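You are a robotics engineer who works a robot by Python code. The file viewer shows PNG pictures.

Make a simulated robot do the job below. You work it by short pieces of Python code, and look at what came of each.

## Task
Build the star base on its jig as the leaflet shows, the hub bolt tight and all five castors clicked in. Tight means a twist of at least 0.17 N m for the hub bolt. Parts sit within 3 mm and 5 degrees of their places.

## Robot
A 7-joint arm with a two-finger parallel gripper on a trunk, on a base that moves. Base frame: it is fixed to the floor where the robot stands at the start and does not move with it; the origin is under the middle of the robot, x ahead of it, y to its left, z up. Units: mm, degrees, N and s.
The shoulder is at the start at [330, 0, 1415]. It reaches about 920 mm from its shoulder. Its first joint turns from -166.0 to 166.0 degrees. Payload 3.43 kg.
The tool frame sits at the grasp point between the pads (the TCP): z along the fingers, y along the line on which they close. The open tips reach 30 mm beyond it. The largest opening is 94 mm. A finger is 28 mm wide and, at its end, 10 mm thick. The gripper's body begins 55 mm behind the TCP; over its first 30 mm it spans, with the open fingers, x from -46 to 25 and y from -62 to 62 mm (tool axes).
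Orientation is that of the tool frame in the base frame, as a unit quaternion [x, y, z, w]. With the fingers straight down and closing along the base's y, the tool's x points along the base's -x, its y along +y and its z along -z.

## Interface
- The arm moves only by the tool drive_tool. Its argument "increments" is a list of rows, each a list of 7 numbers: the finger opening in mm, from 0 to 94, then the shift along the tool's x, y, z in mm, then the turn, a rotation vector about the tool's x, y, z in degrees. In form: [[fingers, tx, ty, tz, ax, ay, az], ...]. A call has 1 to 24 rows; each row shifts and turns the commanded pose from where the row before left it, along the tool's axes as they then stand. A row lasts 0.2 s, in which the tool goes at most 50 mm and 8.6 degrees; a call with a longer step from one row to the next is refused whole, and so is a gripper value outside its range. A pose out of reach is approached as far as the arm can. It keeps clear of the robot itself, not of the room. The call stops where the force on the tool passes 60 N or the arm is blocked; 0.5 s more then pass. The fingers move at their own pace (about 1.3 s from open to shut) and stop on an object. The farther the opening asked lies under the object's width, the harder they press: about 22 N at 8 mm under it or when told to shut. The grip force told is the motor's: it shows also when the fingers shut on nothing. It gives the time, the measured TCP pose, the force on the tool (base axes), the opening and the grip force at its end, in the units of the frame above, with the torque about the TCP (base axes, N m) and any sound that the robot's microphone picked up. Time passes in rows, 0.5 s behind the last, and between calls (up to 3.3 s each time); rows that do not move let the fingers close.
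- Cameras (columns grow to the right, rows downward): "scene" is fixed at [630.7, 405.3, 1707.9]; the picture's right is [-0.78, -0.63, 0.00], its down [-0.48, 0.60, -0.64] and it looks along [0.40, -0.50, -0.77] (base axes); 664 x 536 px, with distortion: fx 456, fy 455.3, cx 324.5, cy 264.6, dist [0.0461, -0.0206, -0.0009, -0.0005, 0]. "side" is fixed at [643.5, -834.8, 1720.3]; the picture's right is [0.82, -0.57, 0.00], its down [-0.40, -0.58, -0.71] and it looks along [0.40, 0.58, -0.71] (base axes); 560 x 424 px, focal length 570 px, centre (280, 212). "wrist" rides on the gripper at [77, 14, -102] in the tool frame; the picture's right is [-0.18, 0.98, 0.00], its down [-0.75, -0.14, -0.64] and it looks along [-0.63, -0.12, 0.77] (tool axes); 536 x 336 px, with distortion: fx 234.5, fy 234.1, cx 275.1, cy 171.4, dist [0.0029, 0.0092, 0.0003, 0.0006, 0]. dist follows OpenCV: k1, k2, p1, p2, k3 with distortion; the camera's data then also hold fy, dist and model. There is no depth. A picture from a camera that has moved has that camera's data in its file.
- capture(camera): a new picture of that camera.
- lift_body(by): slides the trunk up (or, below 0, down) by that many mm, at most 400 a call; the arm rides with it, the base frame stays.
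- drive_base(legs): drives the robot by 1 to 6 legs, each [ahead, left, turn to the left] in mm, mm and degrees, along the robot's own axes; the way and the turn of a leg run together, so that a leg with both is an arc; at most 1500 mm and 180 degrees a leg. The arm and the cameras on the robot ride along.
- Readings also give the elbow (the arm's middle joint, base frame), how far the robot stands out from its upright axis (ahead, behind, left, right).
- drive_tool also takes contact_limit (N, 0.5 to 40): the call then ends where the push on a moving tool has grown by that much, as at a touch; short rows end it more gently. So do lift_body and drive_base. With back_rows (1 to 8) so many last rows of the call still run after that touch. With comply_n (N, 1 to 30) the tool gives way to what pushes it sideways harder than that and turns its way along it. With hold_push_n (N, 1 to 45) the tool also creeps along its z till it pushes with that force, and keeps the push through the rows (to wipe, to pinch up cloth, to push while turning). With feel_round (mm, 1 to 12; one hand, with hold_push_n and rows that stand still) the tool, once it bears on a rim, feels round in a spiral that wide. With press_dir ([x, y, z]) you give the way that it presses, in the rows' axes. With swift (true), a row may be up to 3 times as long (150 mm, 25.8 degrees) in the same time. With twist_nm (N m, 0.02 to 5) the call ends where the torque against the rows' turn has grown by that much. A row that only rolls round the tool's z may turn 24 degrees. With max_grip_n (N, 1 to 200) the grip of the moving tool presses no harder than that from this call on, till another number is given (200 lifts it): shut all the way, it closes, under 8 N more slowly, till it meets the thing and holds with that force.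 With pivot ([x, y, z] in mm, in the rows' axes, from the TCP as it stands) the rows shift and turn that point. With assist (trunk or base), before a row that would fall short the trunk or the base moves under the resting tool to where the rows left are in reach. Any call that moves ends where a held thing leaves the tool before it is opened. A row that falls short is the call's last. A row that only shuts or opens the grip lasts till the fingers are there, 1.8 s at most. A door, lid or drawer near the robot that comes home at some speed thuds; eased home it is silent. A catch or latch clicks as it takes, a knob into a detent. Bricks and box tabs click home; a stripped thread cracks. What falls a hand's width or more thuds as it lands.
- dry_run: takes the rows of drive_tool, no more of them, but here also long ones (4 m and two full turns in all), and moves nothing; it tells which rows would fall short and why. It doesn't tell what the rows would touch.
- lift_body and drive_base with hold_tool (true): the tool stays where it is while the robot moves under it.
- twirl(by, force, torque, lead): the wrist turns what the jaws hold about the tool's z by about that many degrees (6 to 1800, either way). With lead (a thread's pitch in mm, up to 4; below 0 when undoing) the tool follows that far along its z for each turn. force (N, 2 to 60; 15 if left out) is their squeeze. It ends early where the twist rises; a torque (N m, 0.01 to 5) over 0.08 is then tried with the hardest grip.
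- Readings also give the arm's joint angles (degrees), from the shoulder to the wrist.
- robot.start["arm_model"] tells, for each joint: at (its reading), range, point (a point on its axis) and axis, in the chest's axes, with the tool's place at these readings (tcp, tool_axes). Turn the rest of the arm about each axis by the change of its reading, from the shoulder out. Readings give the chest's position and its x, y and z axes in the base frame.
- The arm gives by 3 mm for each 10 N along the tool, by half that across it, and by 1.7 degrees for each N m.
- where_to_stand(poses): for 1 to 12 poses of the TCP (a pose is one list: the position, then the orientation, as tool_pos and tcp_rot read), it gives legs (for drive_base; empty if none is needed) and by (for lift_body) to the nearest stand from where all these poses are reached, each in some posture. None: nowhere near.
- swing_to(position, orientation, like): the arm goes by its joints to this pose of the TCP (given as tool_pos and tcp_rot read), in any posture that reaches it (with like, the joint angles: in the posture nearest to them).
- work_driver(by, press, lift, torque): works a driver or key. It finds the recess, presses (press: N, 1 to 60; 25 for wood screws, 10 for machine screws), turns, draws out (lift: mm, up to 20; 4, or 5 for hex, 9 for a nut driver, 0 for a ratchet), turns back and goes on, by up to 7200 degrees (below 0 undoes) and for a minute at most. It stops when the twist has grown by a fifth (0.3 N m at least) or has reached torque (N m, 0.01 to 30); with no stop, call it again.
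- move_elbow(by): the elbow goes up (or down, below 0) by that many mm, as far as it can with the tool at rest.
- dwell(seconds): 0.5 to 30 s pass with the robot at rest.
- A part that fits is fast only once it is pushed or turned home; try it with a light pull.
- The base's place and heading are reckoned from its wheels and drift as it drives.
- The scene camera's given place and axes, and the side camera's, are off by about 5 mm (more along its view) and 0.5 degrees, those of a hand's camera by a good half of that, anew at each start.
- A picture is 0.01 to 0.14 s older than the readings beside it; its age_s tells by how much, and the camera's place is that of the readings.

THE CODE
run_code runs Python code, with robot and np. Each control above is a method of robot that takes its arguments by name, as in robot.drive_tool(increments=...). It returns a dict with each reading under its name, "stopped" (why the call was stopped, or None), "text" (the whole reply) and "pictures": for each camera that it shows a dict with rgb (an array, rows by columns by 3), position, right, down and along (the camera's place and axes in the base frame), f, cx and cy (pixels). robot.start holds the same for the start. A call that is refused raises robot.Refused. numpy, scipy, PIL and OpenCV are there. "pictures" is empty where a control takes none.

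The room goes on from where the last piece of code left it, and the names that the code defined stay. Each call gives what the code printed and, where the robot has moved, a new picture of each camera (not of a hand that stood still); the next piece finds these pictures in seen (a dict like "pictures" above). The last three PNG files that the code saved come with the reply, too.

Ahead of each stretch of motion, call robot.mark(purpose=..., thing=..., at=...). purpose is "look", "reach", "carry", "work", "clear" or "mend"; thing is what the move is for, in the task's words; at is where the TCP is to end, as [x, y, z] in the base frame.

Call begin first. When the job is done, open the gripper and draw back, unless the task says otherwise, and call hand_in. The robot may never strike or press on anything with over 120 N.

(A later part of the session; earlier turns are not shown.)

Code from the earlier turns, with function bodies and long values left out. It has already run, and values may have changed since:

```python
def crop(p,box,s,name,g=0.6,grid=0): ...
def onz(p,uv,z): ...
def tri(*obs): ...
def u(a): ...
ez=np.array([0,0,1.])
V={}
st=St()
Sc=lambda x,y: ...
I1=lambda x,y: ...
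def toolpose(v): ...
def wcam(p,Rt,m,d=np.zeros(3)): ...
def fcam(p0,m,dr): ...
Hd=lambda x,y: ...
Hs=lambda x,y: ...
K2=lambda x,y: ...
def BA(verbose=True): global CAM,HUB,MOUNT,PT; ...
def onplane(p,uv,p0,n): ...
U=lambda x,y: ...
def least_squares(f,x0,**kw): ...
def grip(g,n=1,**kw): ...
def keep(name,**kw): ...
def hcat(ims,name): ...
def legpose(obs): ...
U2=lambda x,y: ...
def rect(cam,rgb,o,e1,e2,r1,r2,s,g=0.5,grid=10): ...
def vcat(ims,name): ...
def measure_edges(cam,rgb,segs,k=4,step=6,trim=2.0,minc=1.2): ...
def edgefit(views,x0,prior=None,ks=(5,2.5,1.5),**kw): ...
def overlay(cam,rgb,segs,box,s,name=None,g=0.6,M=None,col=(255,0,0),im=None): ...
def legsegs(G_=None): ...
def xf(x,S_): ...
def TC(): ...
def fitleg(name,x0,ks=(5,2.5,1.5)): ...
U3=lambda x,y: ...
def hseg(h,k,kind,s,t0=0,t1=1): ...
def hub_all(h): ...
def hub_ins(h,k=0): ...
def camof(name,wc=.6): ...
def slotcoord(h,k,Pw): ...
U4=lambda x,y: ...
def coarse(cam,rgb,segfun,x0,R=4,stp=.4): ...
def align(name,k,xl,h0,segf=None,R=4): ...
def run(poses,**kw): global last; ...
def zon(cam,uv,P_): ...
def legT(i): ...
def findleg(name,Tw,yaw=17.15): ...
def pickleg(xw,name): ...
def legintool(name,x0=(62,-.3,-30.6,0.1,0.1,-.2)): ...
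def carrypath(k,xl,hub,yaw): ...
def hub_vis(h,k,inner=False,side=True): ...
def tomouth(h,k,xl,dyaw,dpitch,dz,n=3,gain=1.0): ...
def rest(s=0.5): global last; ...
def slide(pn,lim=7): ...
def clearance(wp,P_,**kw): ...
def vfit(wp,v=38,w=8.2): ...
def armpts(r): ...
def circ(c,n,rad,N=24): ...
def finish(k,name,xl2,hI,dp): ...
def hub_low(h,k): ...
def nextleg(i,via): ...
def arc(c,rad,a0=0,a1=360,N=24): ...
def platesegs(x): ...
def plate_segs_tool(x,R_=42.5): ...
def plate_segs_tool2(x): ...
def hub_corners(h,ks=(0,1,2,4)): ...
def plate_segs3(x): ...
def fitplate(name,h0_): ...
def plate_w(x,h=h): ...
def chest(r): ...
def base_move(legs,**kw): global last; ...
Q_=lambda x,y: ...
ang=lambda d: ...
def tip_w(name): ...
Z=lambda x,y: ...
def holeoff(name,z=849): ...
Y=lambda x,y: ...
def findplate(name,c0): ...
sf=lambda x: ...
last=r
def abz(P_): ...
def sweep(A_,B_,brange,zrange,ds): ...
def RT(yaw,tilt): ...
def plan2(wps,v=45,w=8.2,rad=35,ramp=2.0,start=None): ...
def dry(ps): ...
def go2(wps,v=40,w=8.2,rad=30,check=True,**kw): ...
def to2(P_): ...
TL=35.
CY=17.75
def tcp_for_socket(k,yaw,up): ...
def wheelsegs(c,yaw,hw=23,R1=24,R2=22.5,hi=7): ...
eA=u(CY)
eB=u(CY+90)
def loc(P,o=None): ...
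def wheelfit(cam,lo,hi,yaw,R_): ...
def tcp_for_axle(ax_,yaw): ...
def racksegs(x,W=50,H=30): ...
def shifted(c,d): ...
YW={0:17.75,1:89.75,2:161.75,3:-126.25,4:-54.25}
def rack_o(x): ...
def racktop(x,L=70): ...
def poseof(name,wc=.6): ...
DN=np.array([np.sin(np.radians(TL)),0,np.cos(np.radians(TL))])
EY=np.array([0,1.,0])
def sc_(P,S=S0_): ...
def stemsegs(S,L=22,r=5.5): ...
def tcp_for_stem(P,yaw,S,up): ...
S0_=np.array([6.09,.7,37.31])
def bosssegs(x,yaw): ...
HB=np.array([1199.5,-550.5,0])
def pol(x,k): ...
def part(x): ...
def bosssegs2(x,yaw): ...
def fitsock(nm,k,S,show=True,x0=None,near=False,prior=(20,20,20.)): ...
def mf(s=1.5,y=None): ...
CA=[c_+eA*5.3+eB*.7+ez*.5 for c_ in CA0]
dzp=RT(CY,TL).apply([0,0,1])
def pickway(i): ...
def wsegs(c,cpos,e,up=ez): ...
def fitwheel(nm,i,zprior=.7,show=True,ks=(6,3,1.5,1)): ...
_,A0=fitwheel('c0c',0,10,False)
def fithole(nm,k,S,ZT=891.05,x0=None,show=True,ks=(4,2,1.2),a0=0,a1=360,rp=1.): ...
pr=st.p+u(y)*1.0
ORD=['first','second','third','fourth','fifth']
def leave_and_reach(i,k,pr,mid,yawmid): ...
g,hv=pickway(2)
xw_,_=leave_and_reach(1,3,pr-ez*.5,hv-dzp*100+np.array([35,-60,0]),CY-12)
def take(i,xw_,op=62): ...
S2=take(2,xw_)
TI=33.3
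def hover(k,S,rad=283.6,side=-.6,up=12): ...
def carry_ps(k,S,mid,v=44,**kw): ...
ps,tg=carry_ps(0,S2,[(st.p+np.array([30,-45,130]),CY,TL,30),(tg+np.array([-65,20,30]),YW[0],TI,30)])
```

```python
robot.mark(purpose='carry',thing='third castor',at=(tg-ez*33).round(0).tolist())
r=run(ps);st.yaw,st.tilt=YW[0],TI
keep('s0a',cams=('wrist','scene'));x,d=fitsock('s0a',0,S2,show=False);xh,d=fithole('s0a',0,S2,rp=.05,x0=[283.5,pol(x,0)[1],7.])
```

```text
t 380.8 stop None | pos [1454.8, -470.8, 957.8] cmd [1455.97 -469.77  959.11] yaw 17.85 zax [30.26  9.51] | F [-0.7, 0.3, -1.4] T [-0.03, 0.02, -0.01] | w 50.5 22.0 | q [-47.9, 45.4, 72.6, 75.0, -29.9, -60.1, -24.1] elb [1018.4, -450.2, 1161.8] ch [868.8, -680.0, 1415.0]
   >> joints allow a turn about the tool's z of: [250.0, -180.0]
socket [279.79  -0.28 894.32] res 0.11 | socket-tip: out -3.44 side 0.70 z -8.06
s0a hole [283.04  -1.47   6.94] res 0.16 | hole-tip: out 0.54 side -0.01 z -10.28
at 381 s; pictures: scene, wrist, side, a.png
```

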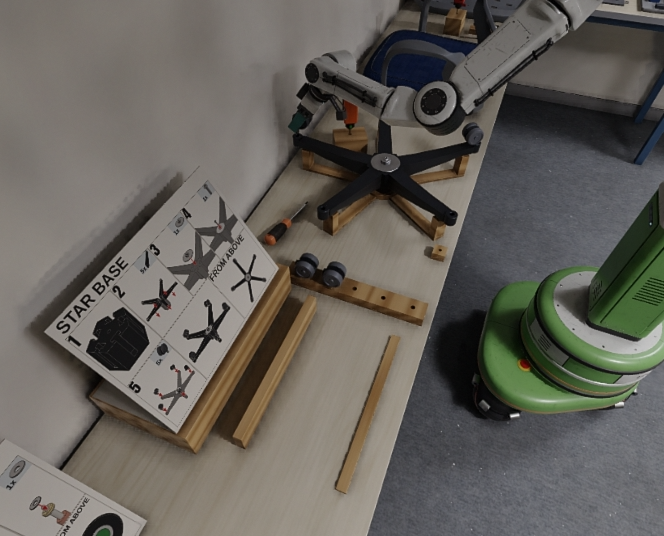

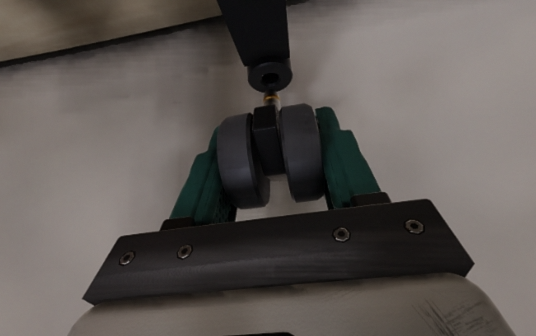

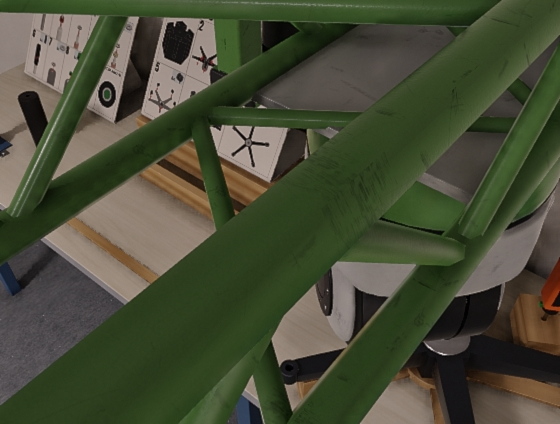

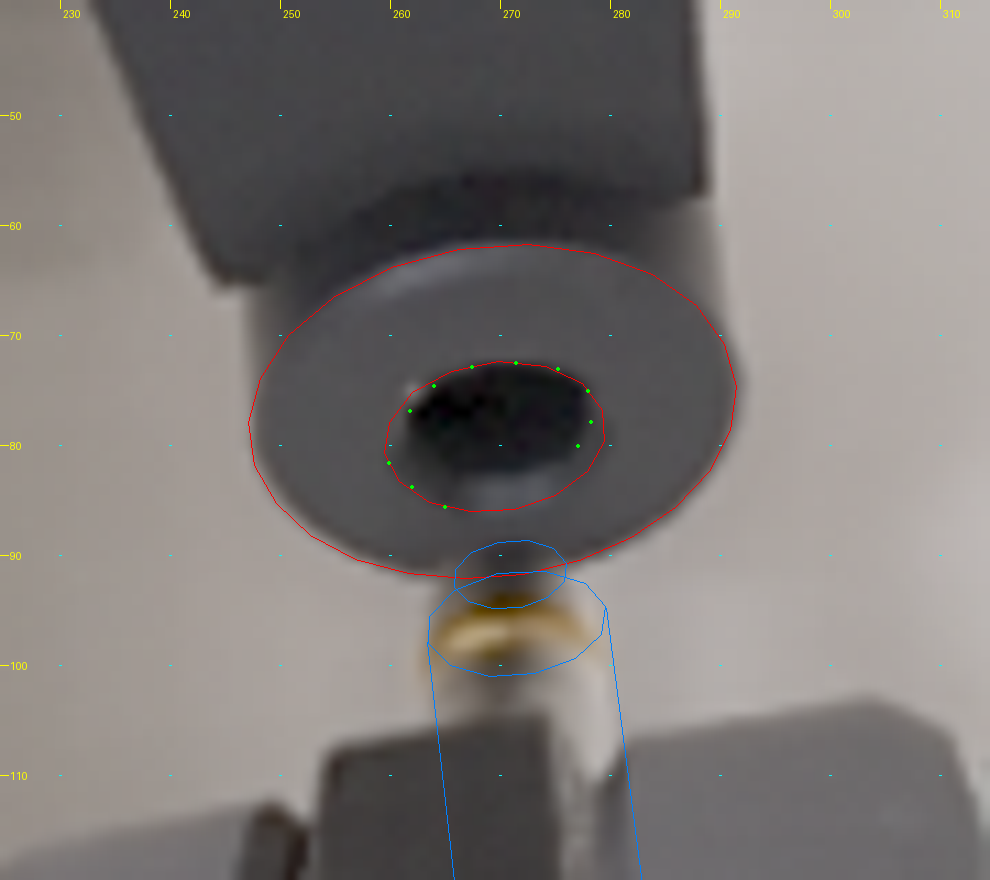

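```python
def press(i,k,dz,do=0,ds=0):
    y=YW[k];p0=st.p.copy()+u(y)*do+u(y+90)*ds
    robot.mark(purpose='work',thing=ORD[i]+' castor',at=[round(p0[0]),round(p0[1]),926])
    zs=[z for z in(dz-7,dz-3) if z>1]+[dz+z for z in(0,2,5,9,13,16,18,20,22,24,25.5)]
    r=run([(p0-ez*z,st.R,30) for z in zs],contact_limit=10)
    keep('s%df'%k,cams=('wrist',))
    if 'snap' not in r['text']:
        mf(.6);crop(V['s%df'%k]['wrist'],(200,50,350,220),6,'a.png',g=.45,grid=10);return None
    pr=p0.copy();pr[2]=r['tool_pos'][2]+(.5 if r['stopped'] else 1.3)
    run([(pr+ez*z,st.R,30) for z in(2,4.5,4.5,4.5)])
    keep('s%dp'%k,cams=('wrist',))
    hcat([crop(V[n%k]['wrist'],(225,70,315,130),6.5,None,g=.45,grid=10) for n in('s%df','s%dp')],'b.png')
    return pr
pr=press(2,0,10.3,0,.2)
```

```text
t 383.6 stop None | pos [1455.9, -471.2, 925.6] cmd [1455.91 -469.58  923.31] yaw 17.80 zax [30.06  9.59] | F [-1.8, 0.6, 7.0] T [-0.02, 0.39, -0.02] | w 50.5 22.2 | q [-46.3, 43.8, 72.2, 69.8, -29.1, -55.6, -22.7] elb [1024.3, -460.1, 1155.7] ch [868.5, -680.1, 1415.2]
   >> joints allow a turn about the tool's z of: [250.0, -180.0]
   >> heard: snap
t 384.5 stop None | pos [1455.0, -469.8, 928.0] cmd [1455.91 -469.58  931.4 ] yaw 17.94 zax [30.51  9.8 ] | F [-2.14, -0.71, -4.99] T [0.06, -0.23, 0.02] | w 50.6 22.3 | q [-47.0, 43.5, 72.4, 71.1, -28.5, -55.9, -23.0] elb [1016.2, -460.1, 1154.7] ch [868.8, -680.0, 1414.9]
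   >> joints allow a turn about the tool's z of: [250.0, -180.0]
at 385 s; pictures: scene, wrist, side, b.png
```

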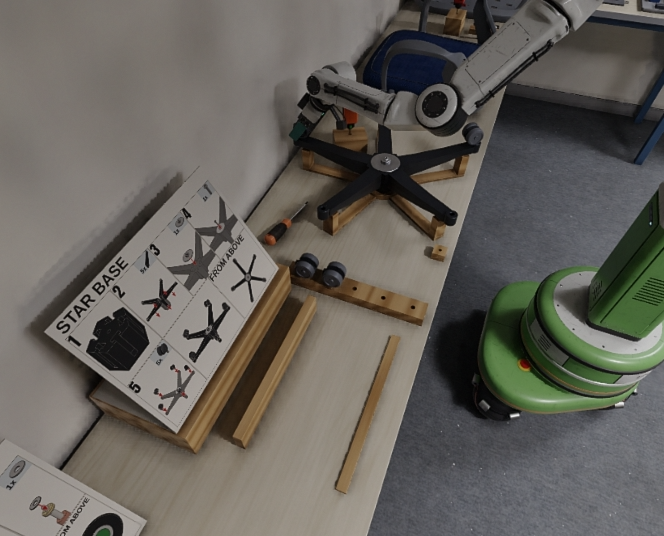

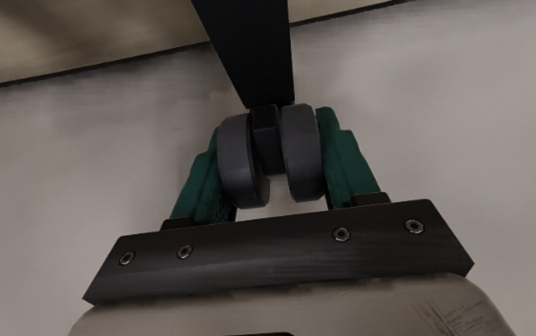

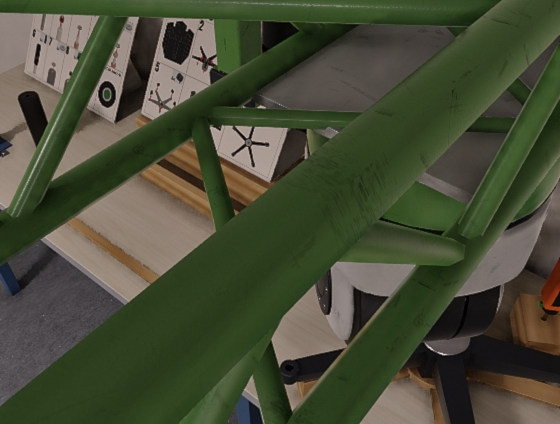

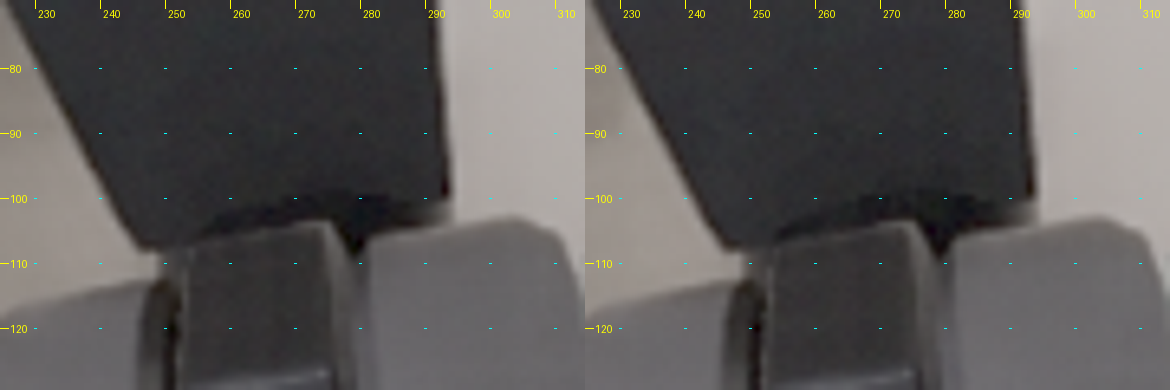

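```python
hcat([crop(V[n]['wrist'],(290,110,360,220),5.5,None,g=.6,grid=10) for n in('c0h','c1h','c2h')],'a.png')
crop(V['s0a']['scene'],(235,200,350,310),8,'b.png',g=.6,grid=10)
sc=CAM['scene']
for q in((289,287),(285,265),(278,268),(290,266)):
    print(q,[loc(to2(onz(sc,np.array(q,float),z)),CA[4]) for z in(780,820,850,880)])
```

```text
(289, 287) [array([ 29.7,  38. , 780. ]), array([ 14.3,  64.3, 820. ]), array([  2.7,  84. , 850. ]), array([ -8.8, 103.8, 880. ])]
(285, 265) [array([ 70.9, -24.4, 780. ]), array([ 53.7,   4.6, 820. ]), array([ 40.8,  26.4, 850. ]), array([ 28. ,  48.1, 880. ])]
(278, 268) [array([ 83.6,  -8.1, 780. ]), array([ 65.9,  20.2, 820. ]), array([ 52.6,  41.4, 850. ]), array([ 39.3,  62.6, 880. ])]
(290, 266) [array([ 57.1, -26.2, 780. ]), array([ 40.5,   2.8, 820. ]), array([ 28.1,  24.6, 850. ]), array([ 15.6,  46.4, 880. ])]
at 385 s; pictures: a.png, b.png
```

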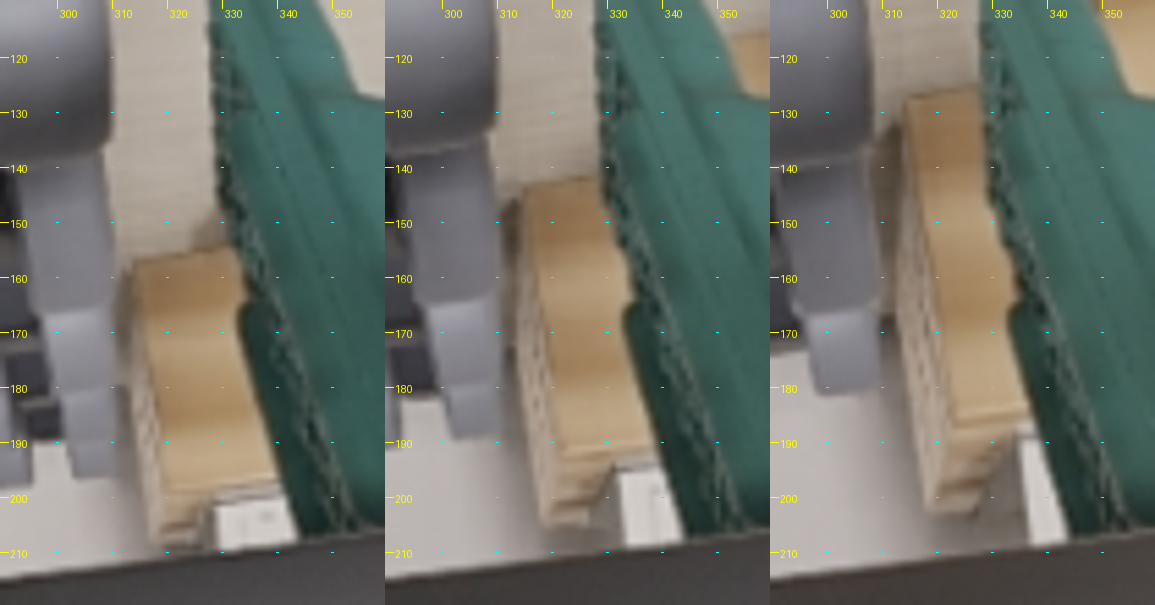

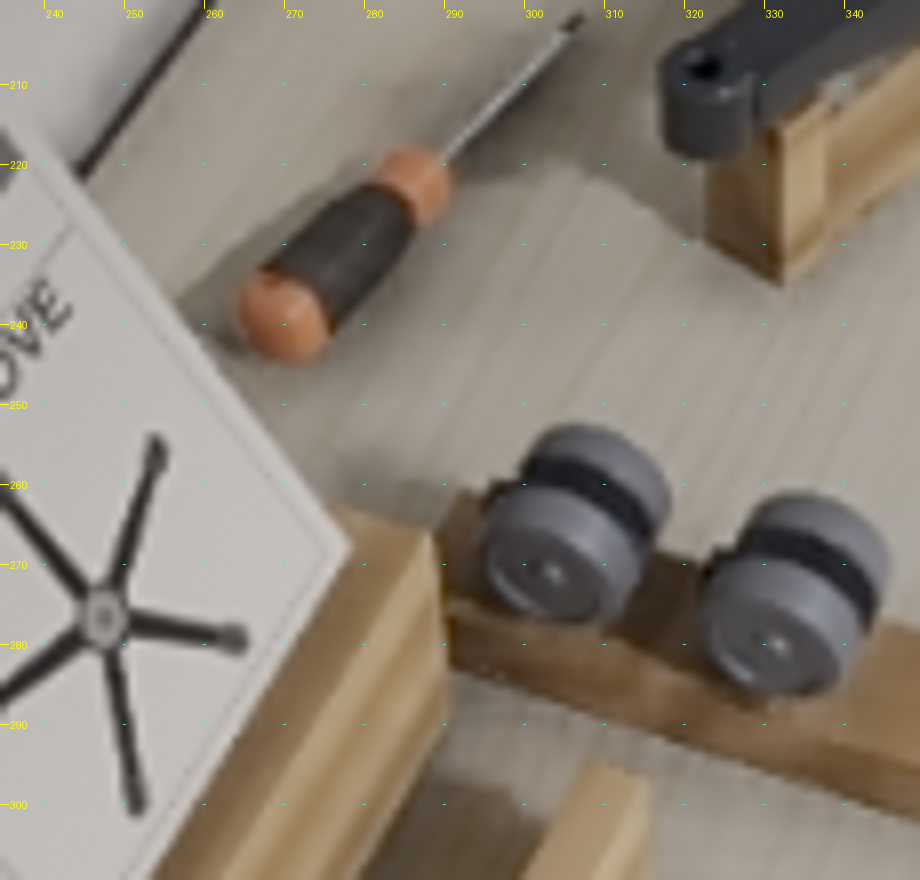

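```python
cs3=[camof(n) for n in('c0h','c1h','c2h')]
for nm,qs,qsn in(('bottom',[(313.5,157),(314,143.7),(314,127.3)],(290.7,290)),('top',[(320,199),(321.5,192.5),(323,186)],(288.5,266.3)),('sheet',[(328.7,201),(332,194.5),(335,187)],(278.7,267.8))):
    X,e=tri(*[(c_,np.array(q,float)) for c_,q in zip(cs3,qs)]);print(nm,loc(X,CA[4]),e,'scene at that z',loc(to2(onz(sc,np.array(qsn),X[2])),CA[4]))
    for z in(780,870,875,880): print('   ',z,loc(to2(onz(sc,np.array(qsn),z)),CA[4]), loc(onplane(cs3[2],np.array(qs[2],float),to2(onz(sc,np.array(qsn),z)),eA),CA[4]))
print('c4 hub face in scene',loc(to2(onz(sc,np.array([303.3,271]),841)),CA[4]))
print('leg rack rail',[loc(to2(onz(sc,np.array(q),z)),CA[4]) for q,z in(((308.5,294.5),810),((315,296.5),810),((316,305),780))])
# sheet's upper corner
for z in(1050,1100,1150): print(loc(to2(onz(sc,np.array([200,166.]),z)),CA[4]))
crop(V['c2h']['wrist'],(120,90,420,250),4,'a.png',g=.5,grid=10)
crop(V['c0l']['scene'],(395,255,470,315),14,'b.png',g=.5,grid=10)
```

```text
bottom [ 42.5  39.8 774.9] [[0.2, 0.0], [-0.1, -0.0], [-0.1, 0.0]] scene at that z [ 23.5  41.7 774.9]
    780 [ 21.6  45.  780. ] [ 21.6  38.5 784.5]
    870 [-12.3 103.5 870. ] [-12.3  35.9 800.1]
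    875 [-14.2 106.8 875. ] [-14.2  35.8 800.9]
    880 [-16.1 110.  880. ] [-16.1  35.7 801.8]
top [ 76.2  41.  862.4] [[0.2, -0.0], [-0.1, 0.2], [-0.2, -0.2]] scene at that z [ 25.9  35.9 862.4]
    780 [ 60.4 -23.8 780. ] [ 60.4  40.1 865.6]
    870 [ 22.7  41.4 870. ] [ 22.7  37.4 872.6]
    875 [ 20.6  45.  875. ] [ 20.6  37.3 872.9]
    880 [ 18.5  48.6 880. ] [ 18.5  37.1 873.3]
sheet [ 37.4  55.2 873.8] [[0.1, 0.0], [-0.4, -0.1], [0.3, 0.1]] scene at that z [ 40.8  57.  873.8]
    780 [ 82.2  -9.4 780. ] [ 82.2  60.1 865.8]
    870 [ 42.4  54.4 870. ] [ 42.4  55.4 872.7]
    875 [ 40.2  57.9 875. ] [ 40.2  55.1 873.1]
    880 [ 38.   61.5 880. ] [ 38.   54.8 873.5]
c4 hub face in scene [ -5.3  20.3 841. ]
leg rack rail [array([-35.8,  60.6, 810. ]), array([-52.9,  60.2, 810. ]), array([-56.2,  63.4, 780. ])]
[ 263.7  -23.2 1050. ]
[ 218.9   27.8 1100. ]
[ 174.    78.7 1150. ]
at 385 s; pictures: a.png, b.png
```

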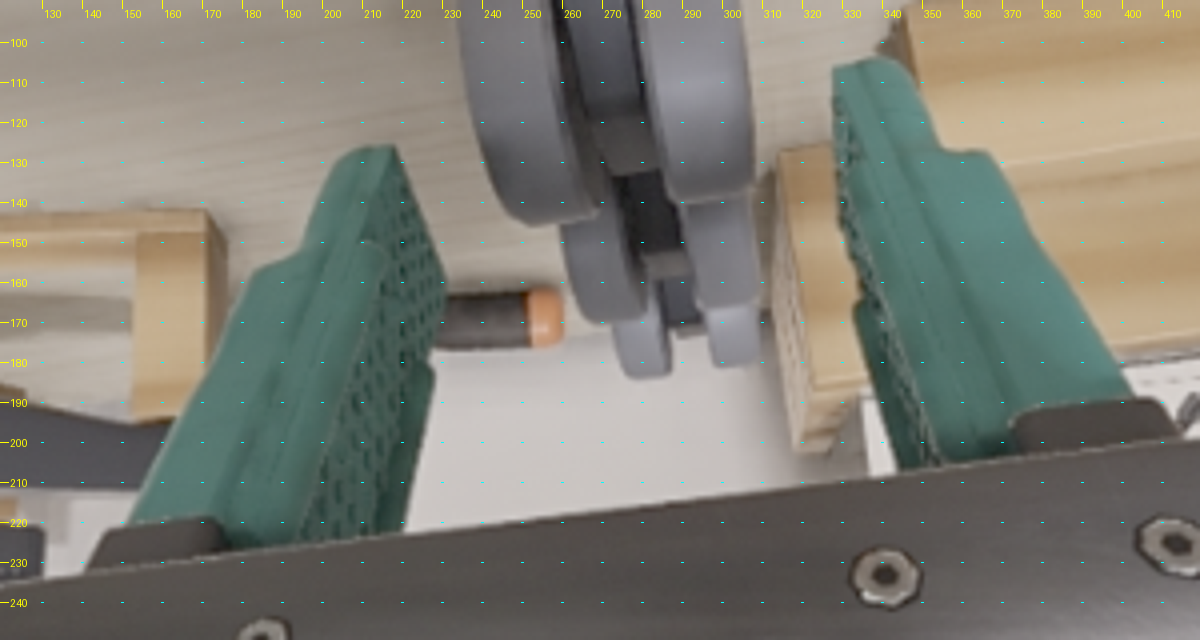

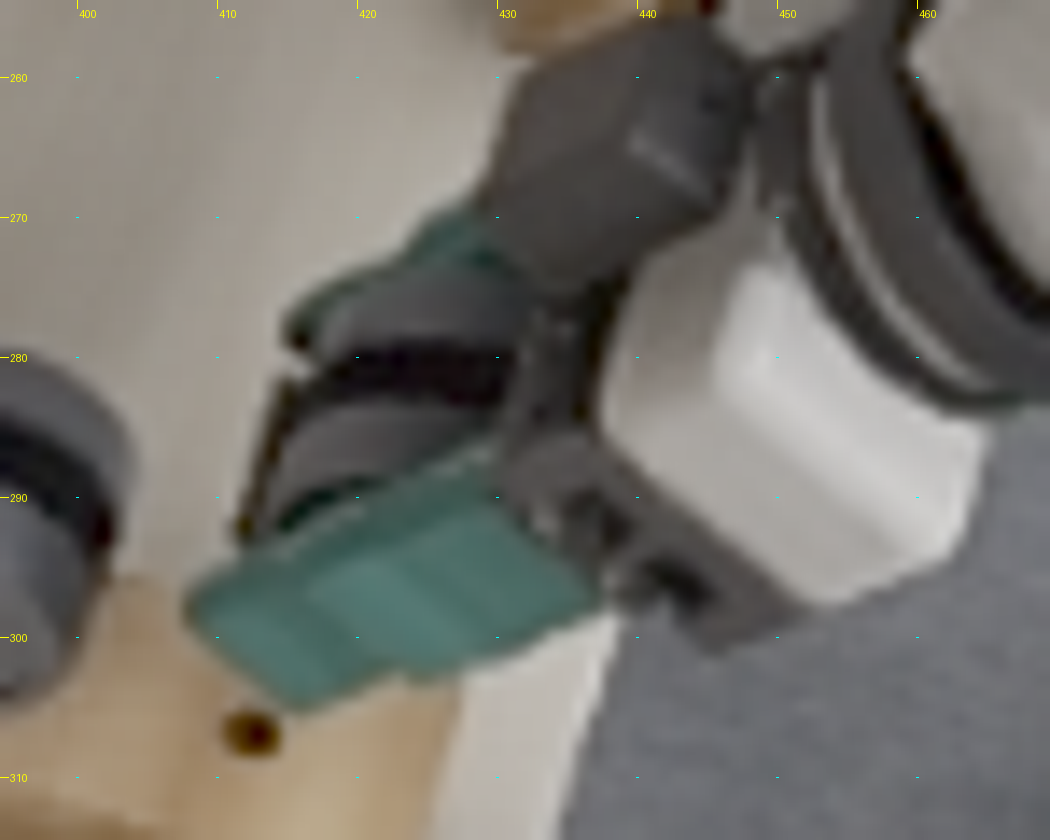

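```python
g,hv=pickway(3)
xw_,_=leave_and_reach(2,0,pr,hv-dzp*92+np.array([60,-45,0]),CY)
```

```text
t 385.6 stop None | pos [1455.4, -471.3, 925.0] cmd [1455.91 -469.58  926.9 ] yaw 17.89 zax [30.    9.25] | F [0.2, 0.1, -0.3] T [-0.01, -0.03, 0.01] | w 65.3 0.0 | q [-46.3, 43.7, 71.9, 69.7, -29.3, -55.7, -22.4] elb [1022.5, -463.1, 1151.3] ch [868.8, -680.0, 1415.0]
   >> joints allow a turn about the tool's z of: [250.0, -180.0]
17 every row is in reach
t 389.6 stop None | pos [1034.4, -157.2, 891.6] cmd [1035.48 -156.07  895.11] yaw 17.88 zax [31.37  9.65] | F [0.4, 0.0, 0.0] T [0.01, 0.03, -0.01] | w 65.3 0.1 | q [-111.1, 48.2, 93.8, 62.0, -83.9, -45.2, 56.7] elb [730.2, -438.9, 1164.7] ch [868.6, -679.9, 1415.3]
   >> joints allow a turn about the tool's z of: [110.0, -230.0]
c3h axle offset [0.09 0.08 3.64] res 0.09 [0.17 0.04 0.11] in tool (out,y,down) [31.25  0.42 49.94]
at 390 s; pictures: scene, wrist, side, a.png
```

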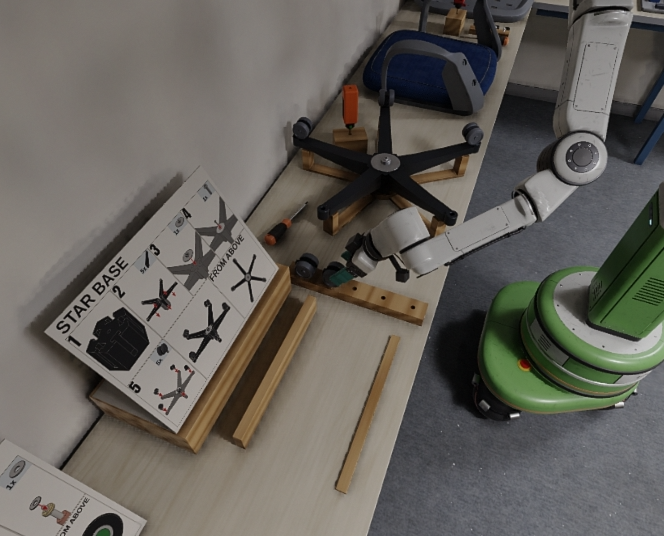

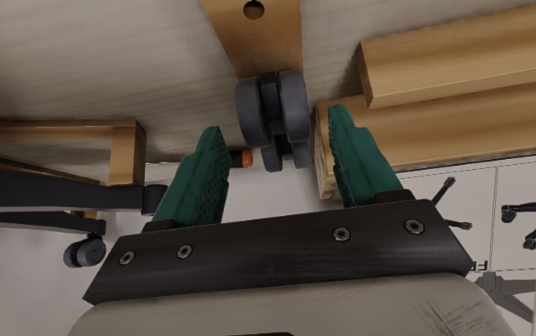

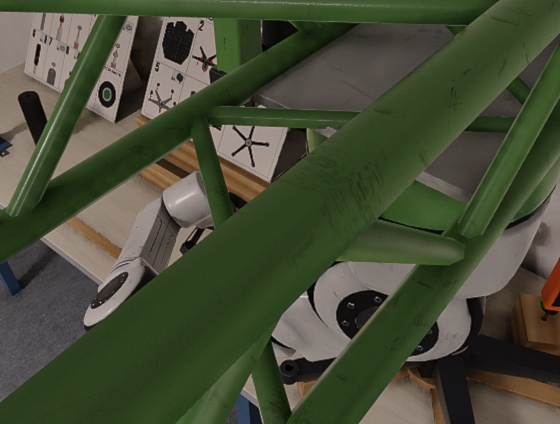

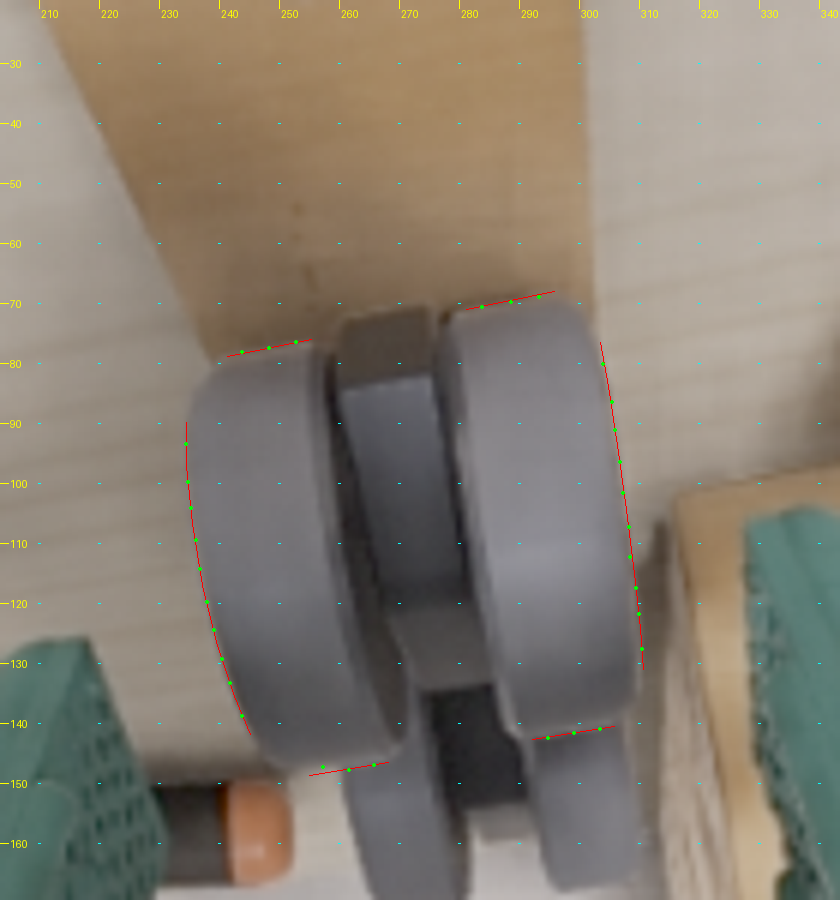

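```python
def take(i,xw_,op=62,da=0):
    g,_=pickway(i);g=g+eA*(xw_[0]+.9+da)+eB*(xw_[1]-.2)+ez*(xw_[2]-1.5)
    ps=plan2([(g,CY,TL,op)],20);t_=dry(ps);assert t_.startswith('every'),t_
    run(ps+[(ps[-1][0],ps[-1][1],30)])
    keep('c%dc'%i,cams=('wrist',));_,A=fitwheel('c%dc'%i,i,10);return S0_+A-A0
S3=take(3,xw_)
for k in(2,1):
    tg=hover(k,S3)
    if k==2: mid=[(st.p+np.array([-20,-50,130]),CY+35,TL,30),(tg+np.array([22,45,28]),YW[2]-22,TI,30)]
    else: mid=[(st.p+np.array([30,-45,125]),CY+25,TL,30),(tg+np.array([-35,10,22]),YW[1]-12,TI,30)]
    ps,tg=carry_ps(k,S3,mid);print(k,len(ps),dry(ps))
    if k==2: ps2,tg2=ps,tg;print(np.array([p[0] for p in ps]).round(0))
```

```text
t 391.6 stop None | pos [1070.2, -146.6, 844.3] cmd [1069.24 -145.4   848.1 ] yaw 18.02 zax [31.44  9.7 ] | F [0.0, 0.3, -0.2] T [0.0, -0.02, 0.02] | w 50.5 22.1 | q [-99.3, 44.3, 87.1, 46.9, -88.3, -41.5, 65.7] elb [789.4, -429.7, 1148.2] ch [868.6, -679.9, 1415.3]
   >> joints allow a turn about the tool's z of: [100.0, -240.0]
c3c axle offset [ 0.44 -0.56  2.78] res 0.09 [0.08 0.02 0.04] in tool (out,y,down) [-4.42  0.12  4.01]
2 24 every row is in reach
[[1069. -145.  852.]
 [1069. -145.  862.]
 [1069. -145.  878.]
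 [1069. -145.  900.]
 [1067. -150.  907.]
 [1063. -161.  924.]
 [1058. -172.  942.]
 [1053. -185.  958.]
 [1047. -201.  970.]
 [1041. -218.  977.]
 [1033. -238.  980.]
 [1026. -259.  981.]
 [1018. -280.  982.]
 [1010. -301.  983.]
 [1002. -323.  984.]
 [ 994. -344.  985.]
 [ 986. -365.  986.]
 [ 979. -386.  987.]
 [ 971. -406.  986.]
 [ 963. -425.  983.]
 [ 955. -443.  976.]
 [ 947. -459.  967.]
 [ 944. -465.  963.]
 [ 944. -465.  960.]]
1 15 every row is in reach
at 392 s; pictures: scene, wrist, side, a.png
```

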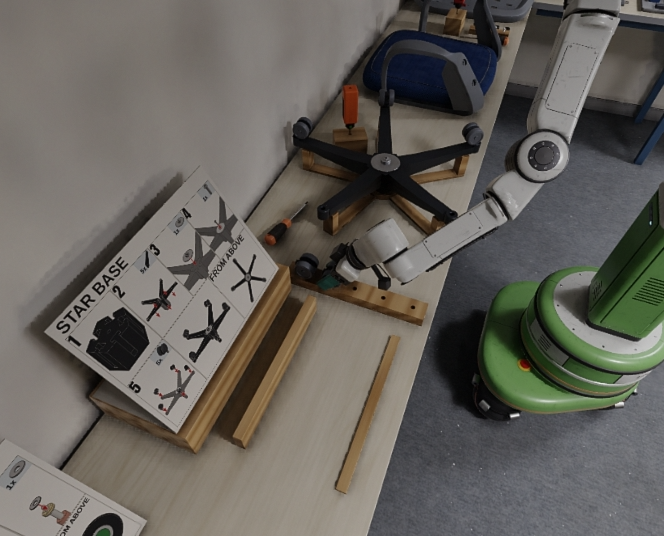

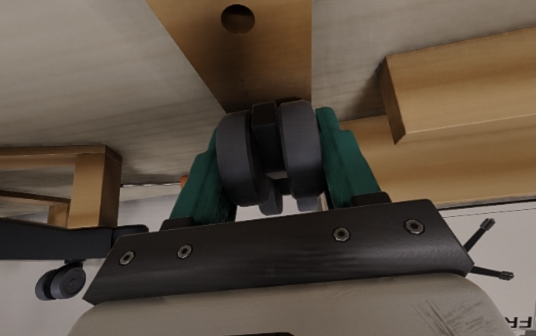

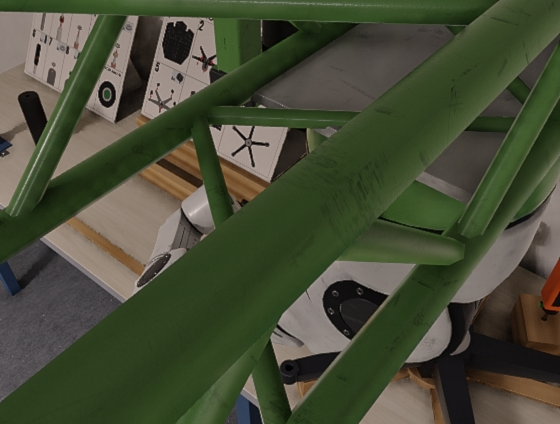

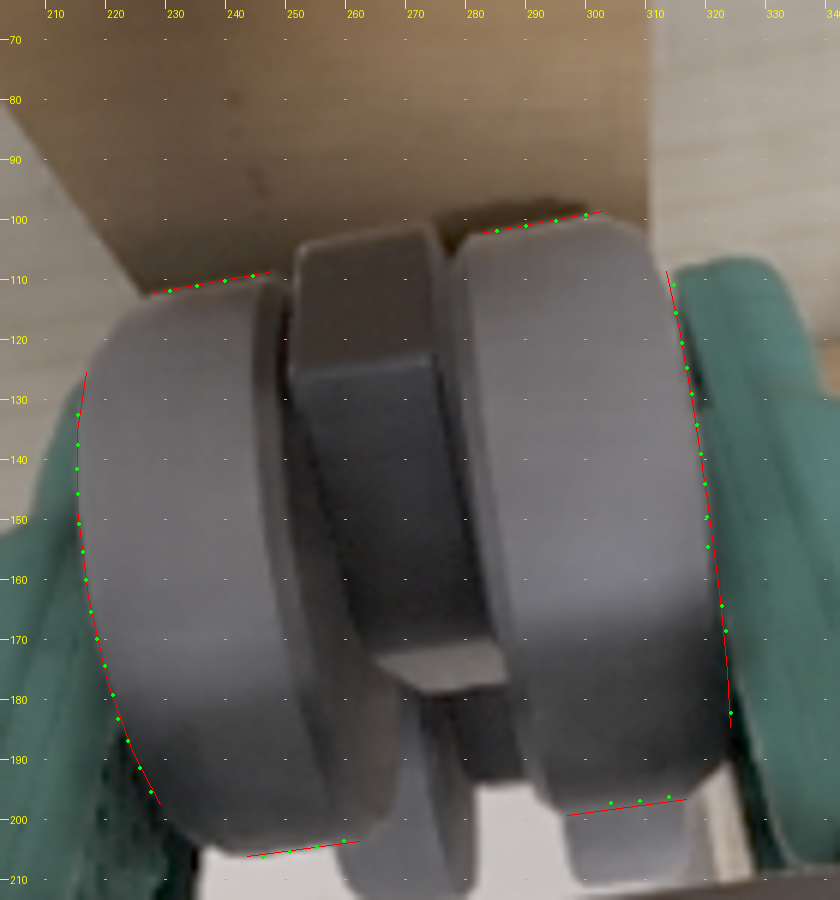

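```python
robot.mark(purpose='carry',thing='fourth castor',at=(tg2-ez*33).round(0).tolist())
r=run(ps2);st.yaw,st.tilt=YW[2],TI
keep('s2a',cams=('wrist','scene'));x,d=fitsock('s2a',2,S3,show=False);xh,d=fithole('s2a',2,S3,rp=.05,x0=[283.5,pol(x,2)[1],7.])
```

```text
t 398.2 stop None | pos [942.3, -466.9, 957.4] cmd [ 943.9  -464.94  960.42] yaw 161.34 zax [-29.85   9.9 ] | F [-0.1, 0.0, -1.2] T [-0.03, 0.02, 0.0] | w 50.5 21.9 | q [-116.9, -46.5, 44.3, 137.1, 58.8, -80.4, -57.2] elb [1060.6, -847.6, 1140.5] ch [868.7, -680.1, 1415.4]
   >> joints allow a turn about the tool's z of: [250.0, -130.0]
socket [285.76  -0.33 890.88] res 0.11 | socket-tip: out 1.88 side -0.45 z -10.76
s2a hole [283.22   1.03   7.  ] res 0.05 | hole-tip: out -1.07 side -0.16 z -8.48
at 398 s; pictures: scene, wrist, side, a.png
```

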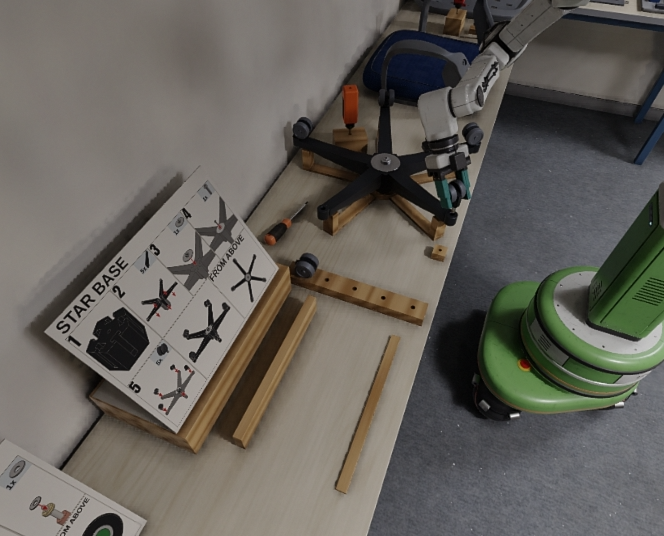

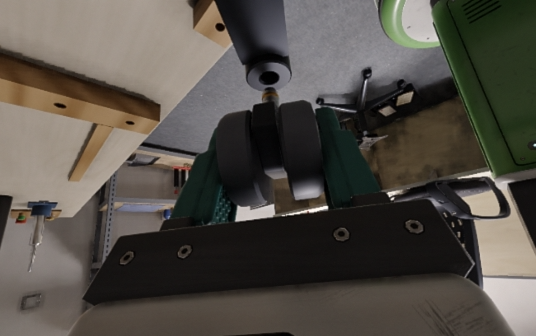

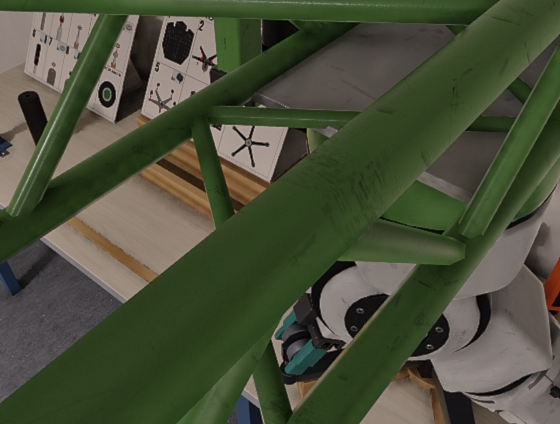

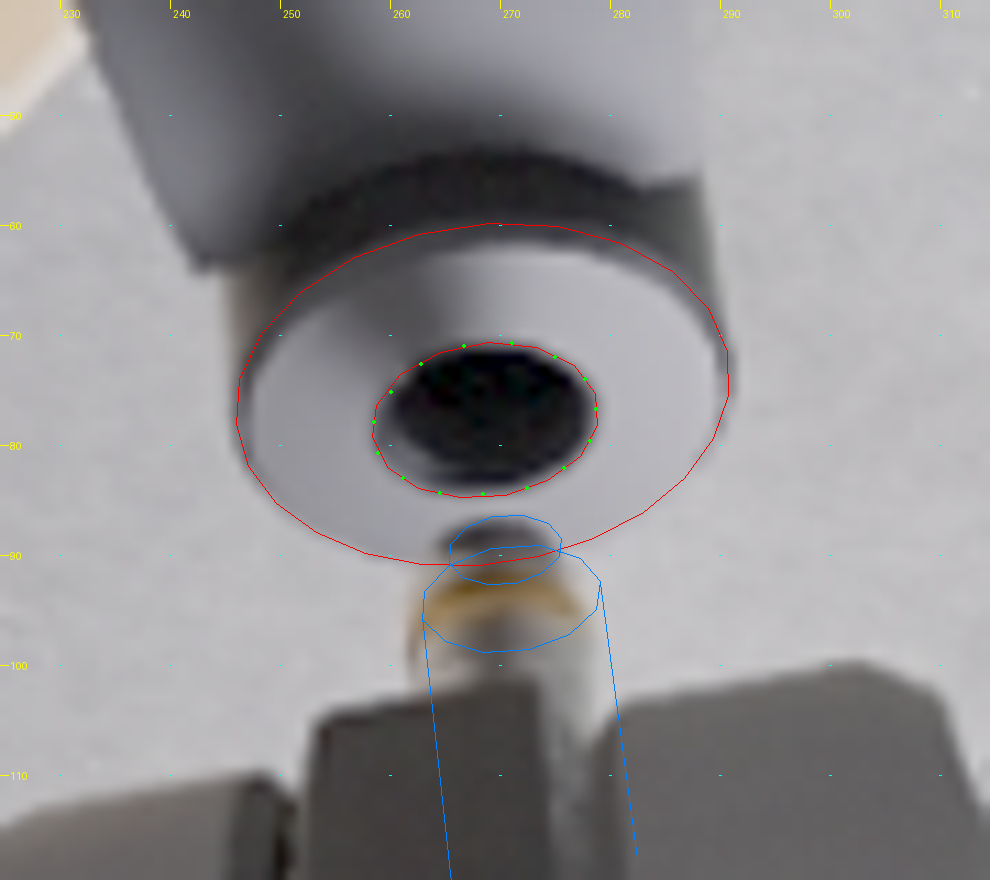

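```python
S3=S3+EY*-.7
y=YW[2];p0=st.p.copy();dd=u(y)*-.4+u(y+90)*.5
run([(p0+dd*.7-ez*2.5,st.R,30),(p0+dd-ez*4.5,st.R,30),(p0+dd-ez*4.5,st.R,30)])
keep('s2b',cams=('wrist',));xh,d=fithole('s2b',2,S3,x0=xh,a0=65,a1=295,rp=.03)
```

```text
t 398.8 stop None | pos [943.9, -466.1, 953.4] cmd [ 944.12 -465.54  955.92] yaw 161.34 zax [-29.85   9.9 ] | F [-0.8, 0.4, -1.3] T [0.01, -0.01, -0.01] | w 50.5 22.2 | q [-116.9, -46.3, 44.2, 136.4, 58.6, -80.1, -57.7] elb [1059.8, -845.3, 1139.2] ch [868.8, -680.0, 1415.4]
   >> joints allow a turn about the tool's z of: [250.0, -120.0]
s2b hole [283.05   1.24   7.02] res 0.15 | hole-tip: out -0.26 side 1.48 z -4.89
at 399 s; pictures: scene, wrist, side, a.png
```

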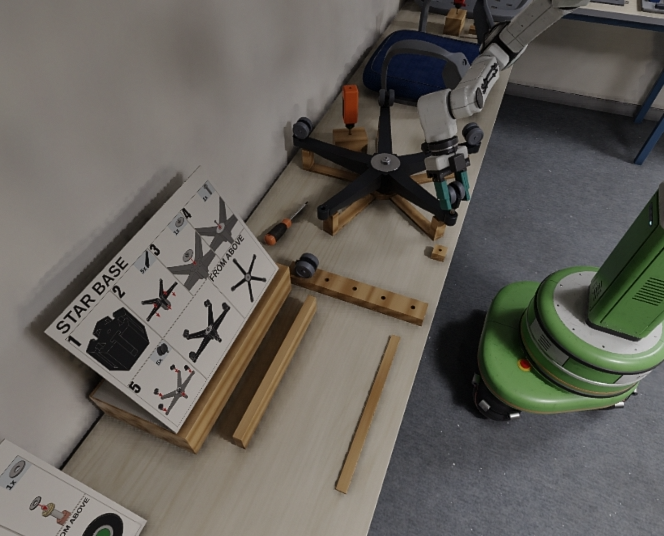

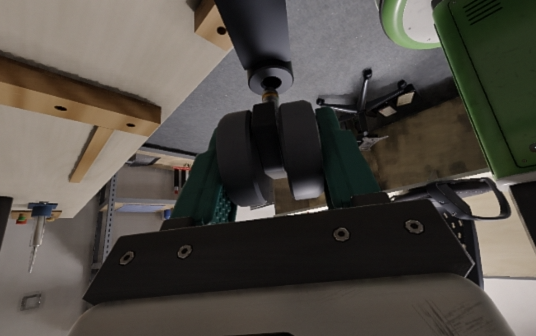

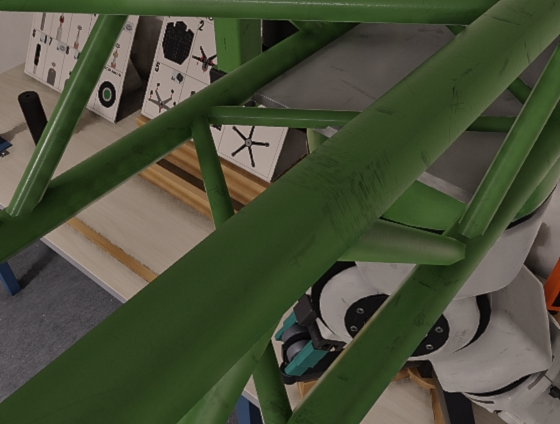

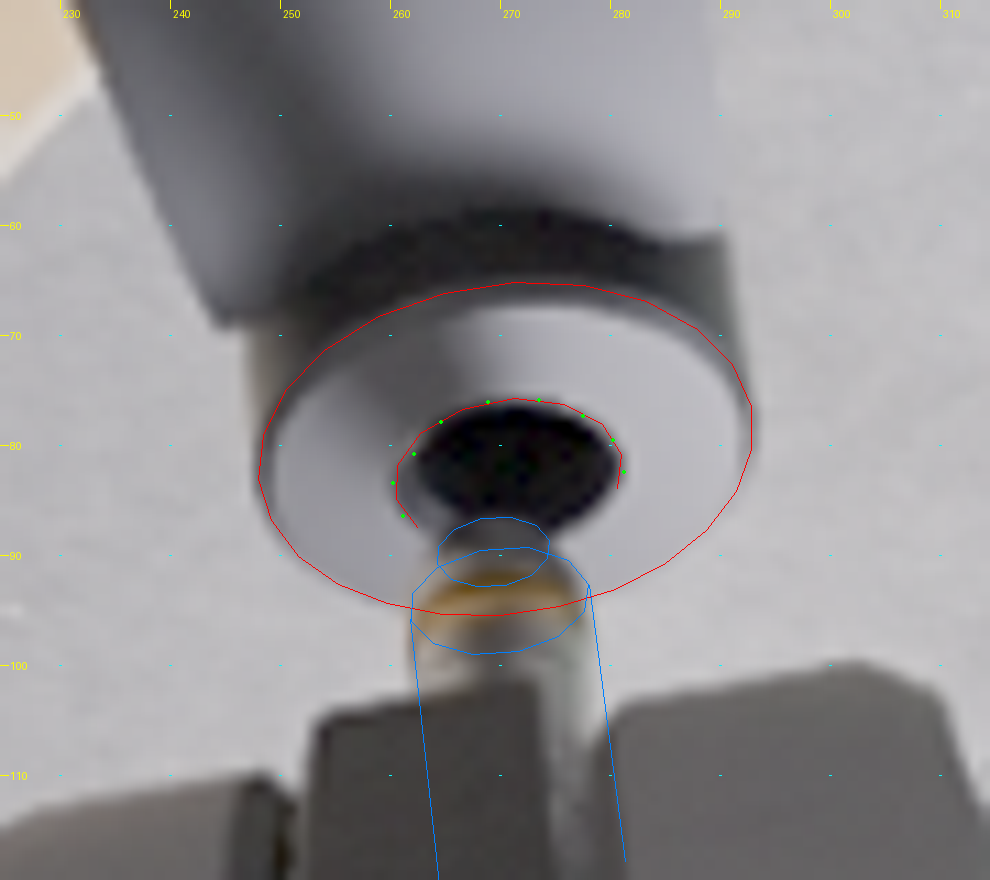

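```python
def press(i,k,dz,do=0,ds=0):
    y=YW[k];sag=st.p[2]-last['tool_pos'][2];p0=st.p.copy()+u(y)*do+u(y+90)*ds
    robot.mark(purpose='work',thing=ORD[i]+' castor',at=[round(p0[0]),round(p0[1]),926])
    zs=[z for z in(dz-7,dz-3) if z>.5]+[dz+z for z in(-1,1.5,5,9,13,16,18,20,22,24,25.5)]
    r=run([(p0-ez*z,st.R,30) for z in zs],contact_limit=10)
    keep('s%df'%k,cams=('wrist',))
    if 'snap' not in r['text']:
        mf(.6);crop(V['s%df'%k]['wrist'],(200,50,350,220),6,'a.png',g=.45,grid=10);return None
    pr=p0.copy();pr[2]=r['tool_pos'][2]+sag*.7+(0 if r['stopped'] else .5)
    run([(pr+ez*z,st.R,30) for z in(2,4.5,4.5,4.5)])
    keep('s%dp'%k,cams=('wrist',))
    hcat([crop(V[n%k]['wrist'],(225,70,315,130),6.5,None,g=.45,grid=10) for n in('s%df','s%dp')],'b.png')
    return pr
pr=press(3,2,4.9,-.1,1.3)
```

```text
t 401.9 stop stopped in row 12: the force on the tool changed by as much as was asked; the commanded pose now lies on the row's line, as far along as the tool got | pos [943.5, -468.0, 926.5] cmd [ 943.81 -466.8   926.5 ] yaw 161.34 zax [-29.76   9.88] | F [0.1, -0.5, -1.6] T [0.0, -0.01, 0.02] | w 50.5 21.7 | q [-116.8, -46.0, 41.8, 132.6, 57.3, -77.0, -60.0] elb [1054.8, -845.3, 1137.3] ch [869.3, -679.1, 1415.0]
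   >> joints allow a turn about the tool's z of: [260.0, -120.0]
   >> heard: snap
   >> stopped in row 12: the force on the tool changed by as much as was asked; the commanded pose now lies on the row's line, as far along as the tool got
t 402.8 stop None | pos [944.3, -467.5, 930.7] cmd [ 943.81 -466.8   932.77] yaw 161.21 zax [-30.3   10.23] | F [6.83, -1.33, -8.86] T [0.25, 0.37, 0.0] | w 50.5 21.9 | q [-116.5, -46.2, 42.4, 133.0, 58.3, -77.1, -60.3] elb [1055.1, -847.6, 1139.7] ch [869.7, -679.2, 1415.0]
   >> joints allow a turn about the tool's z of: [260.0, -130.0]
at 403 s; pictures: scene, wrist, side, b.png
```

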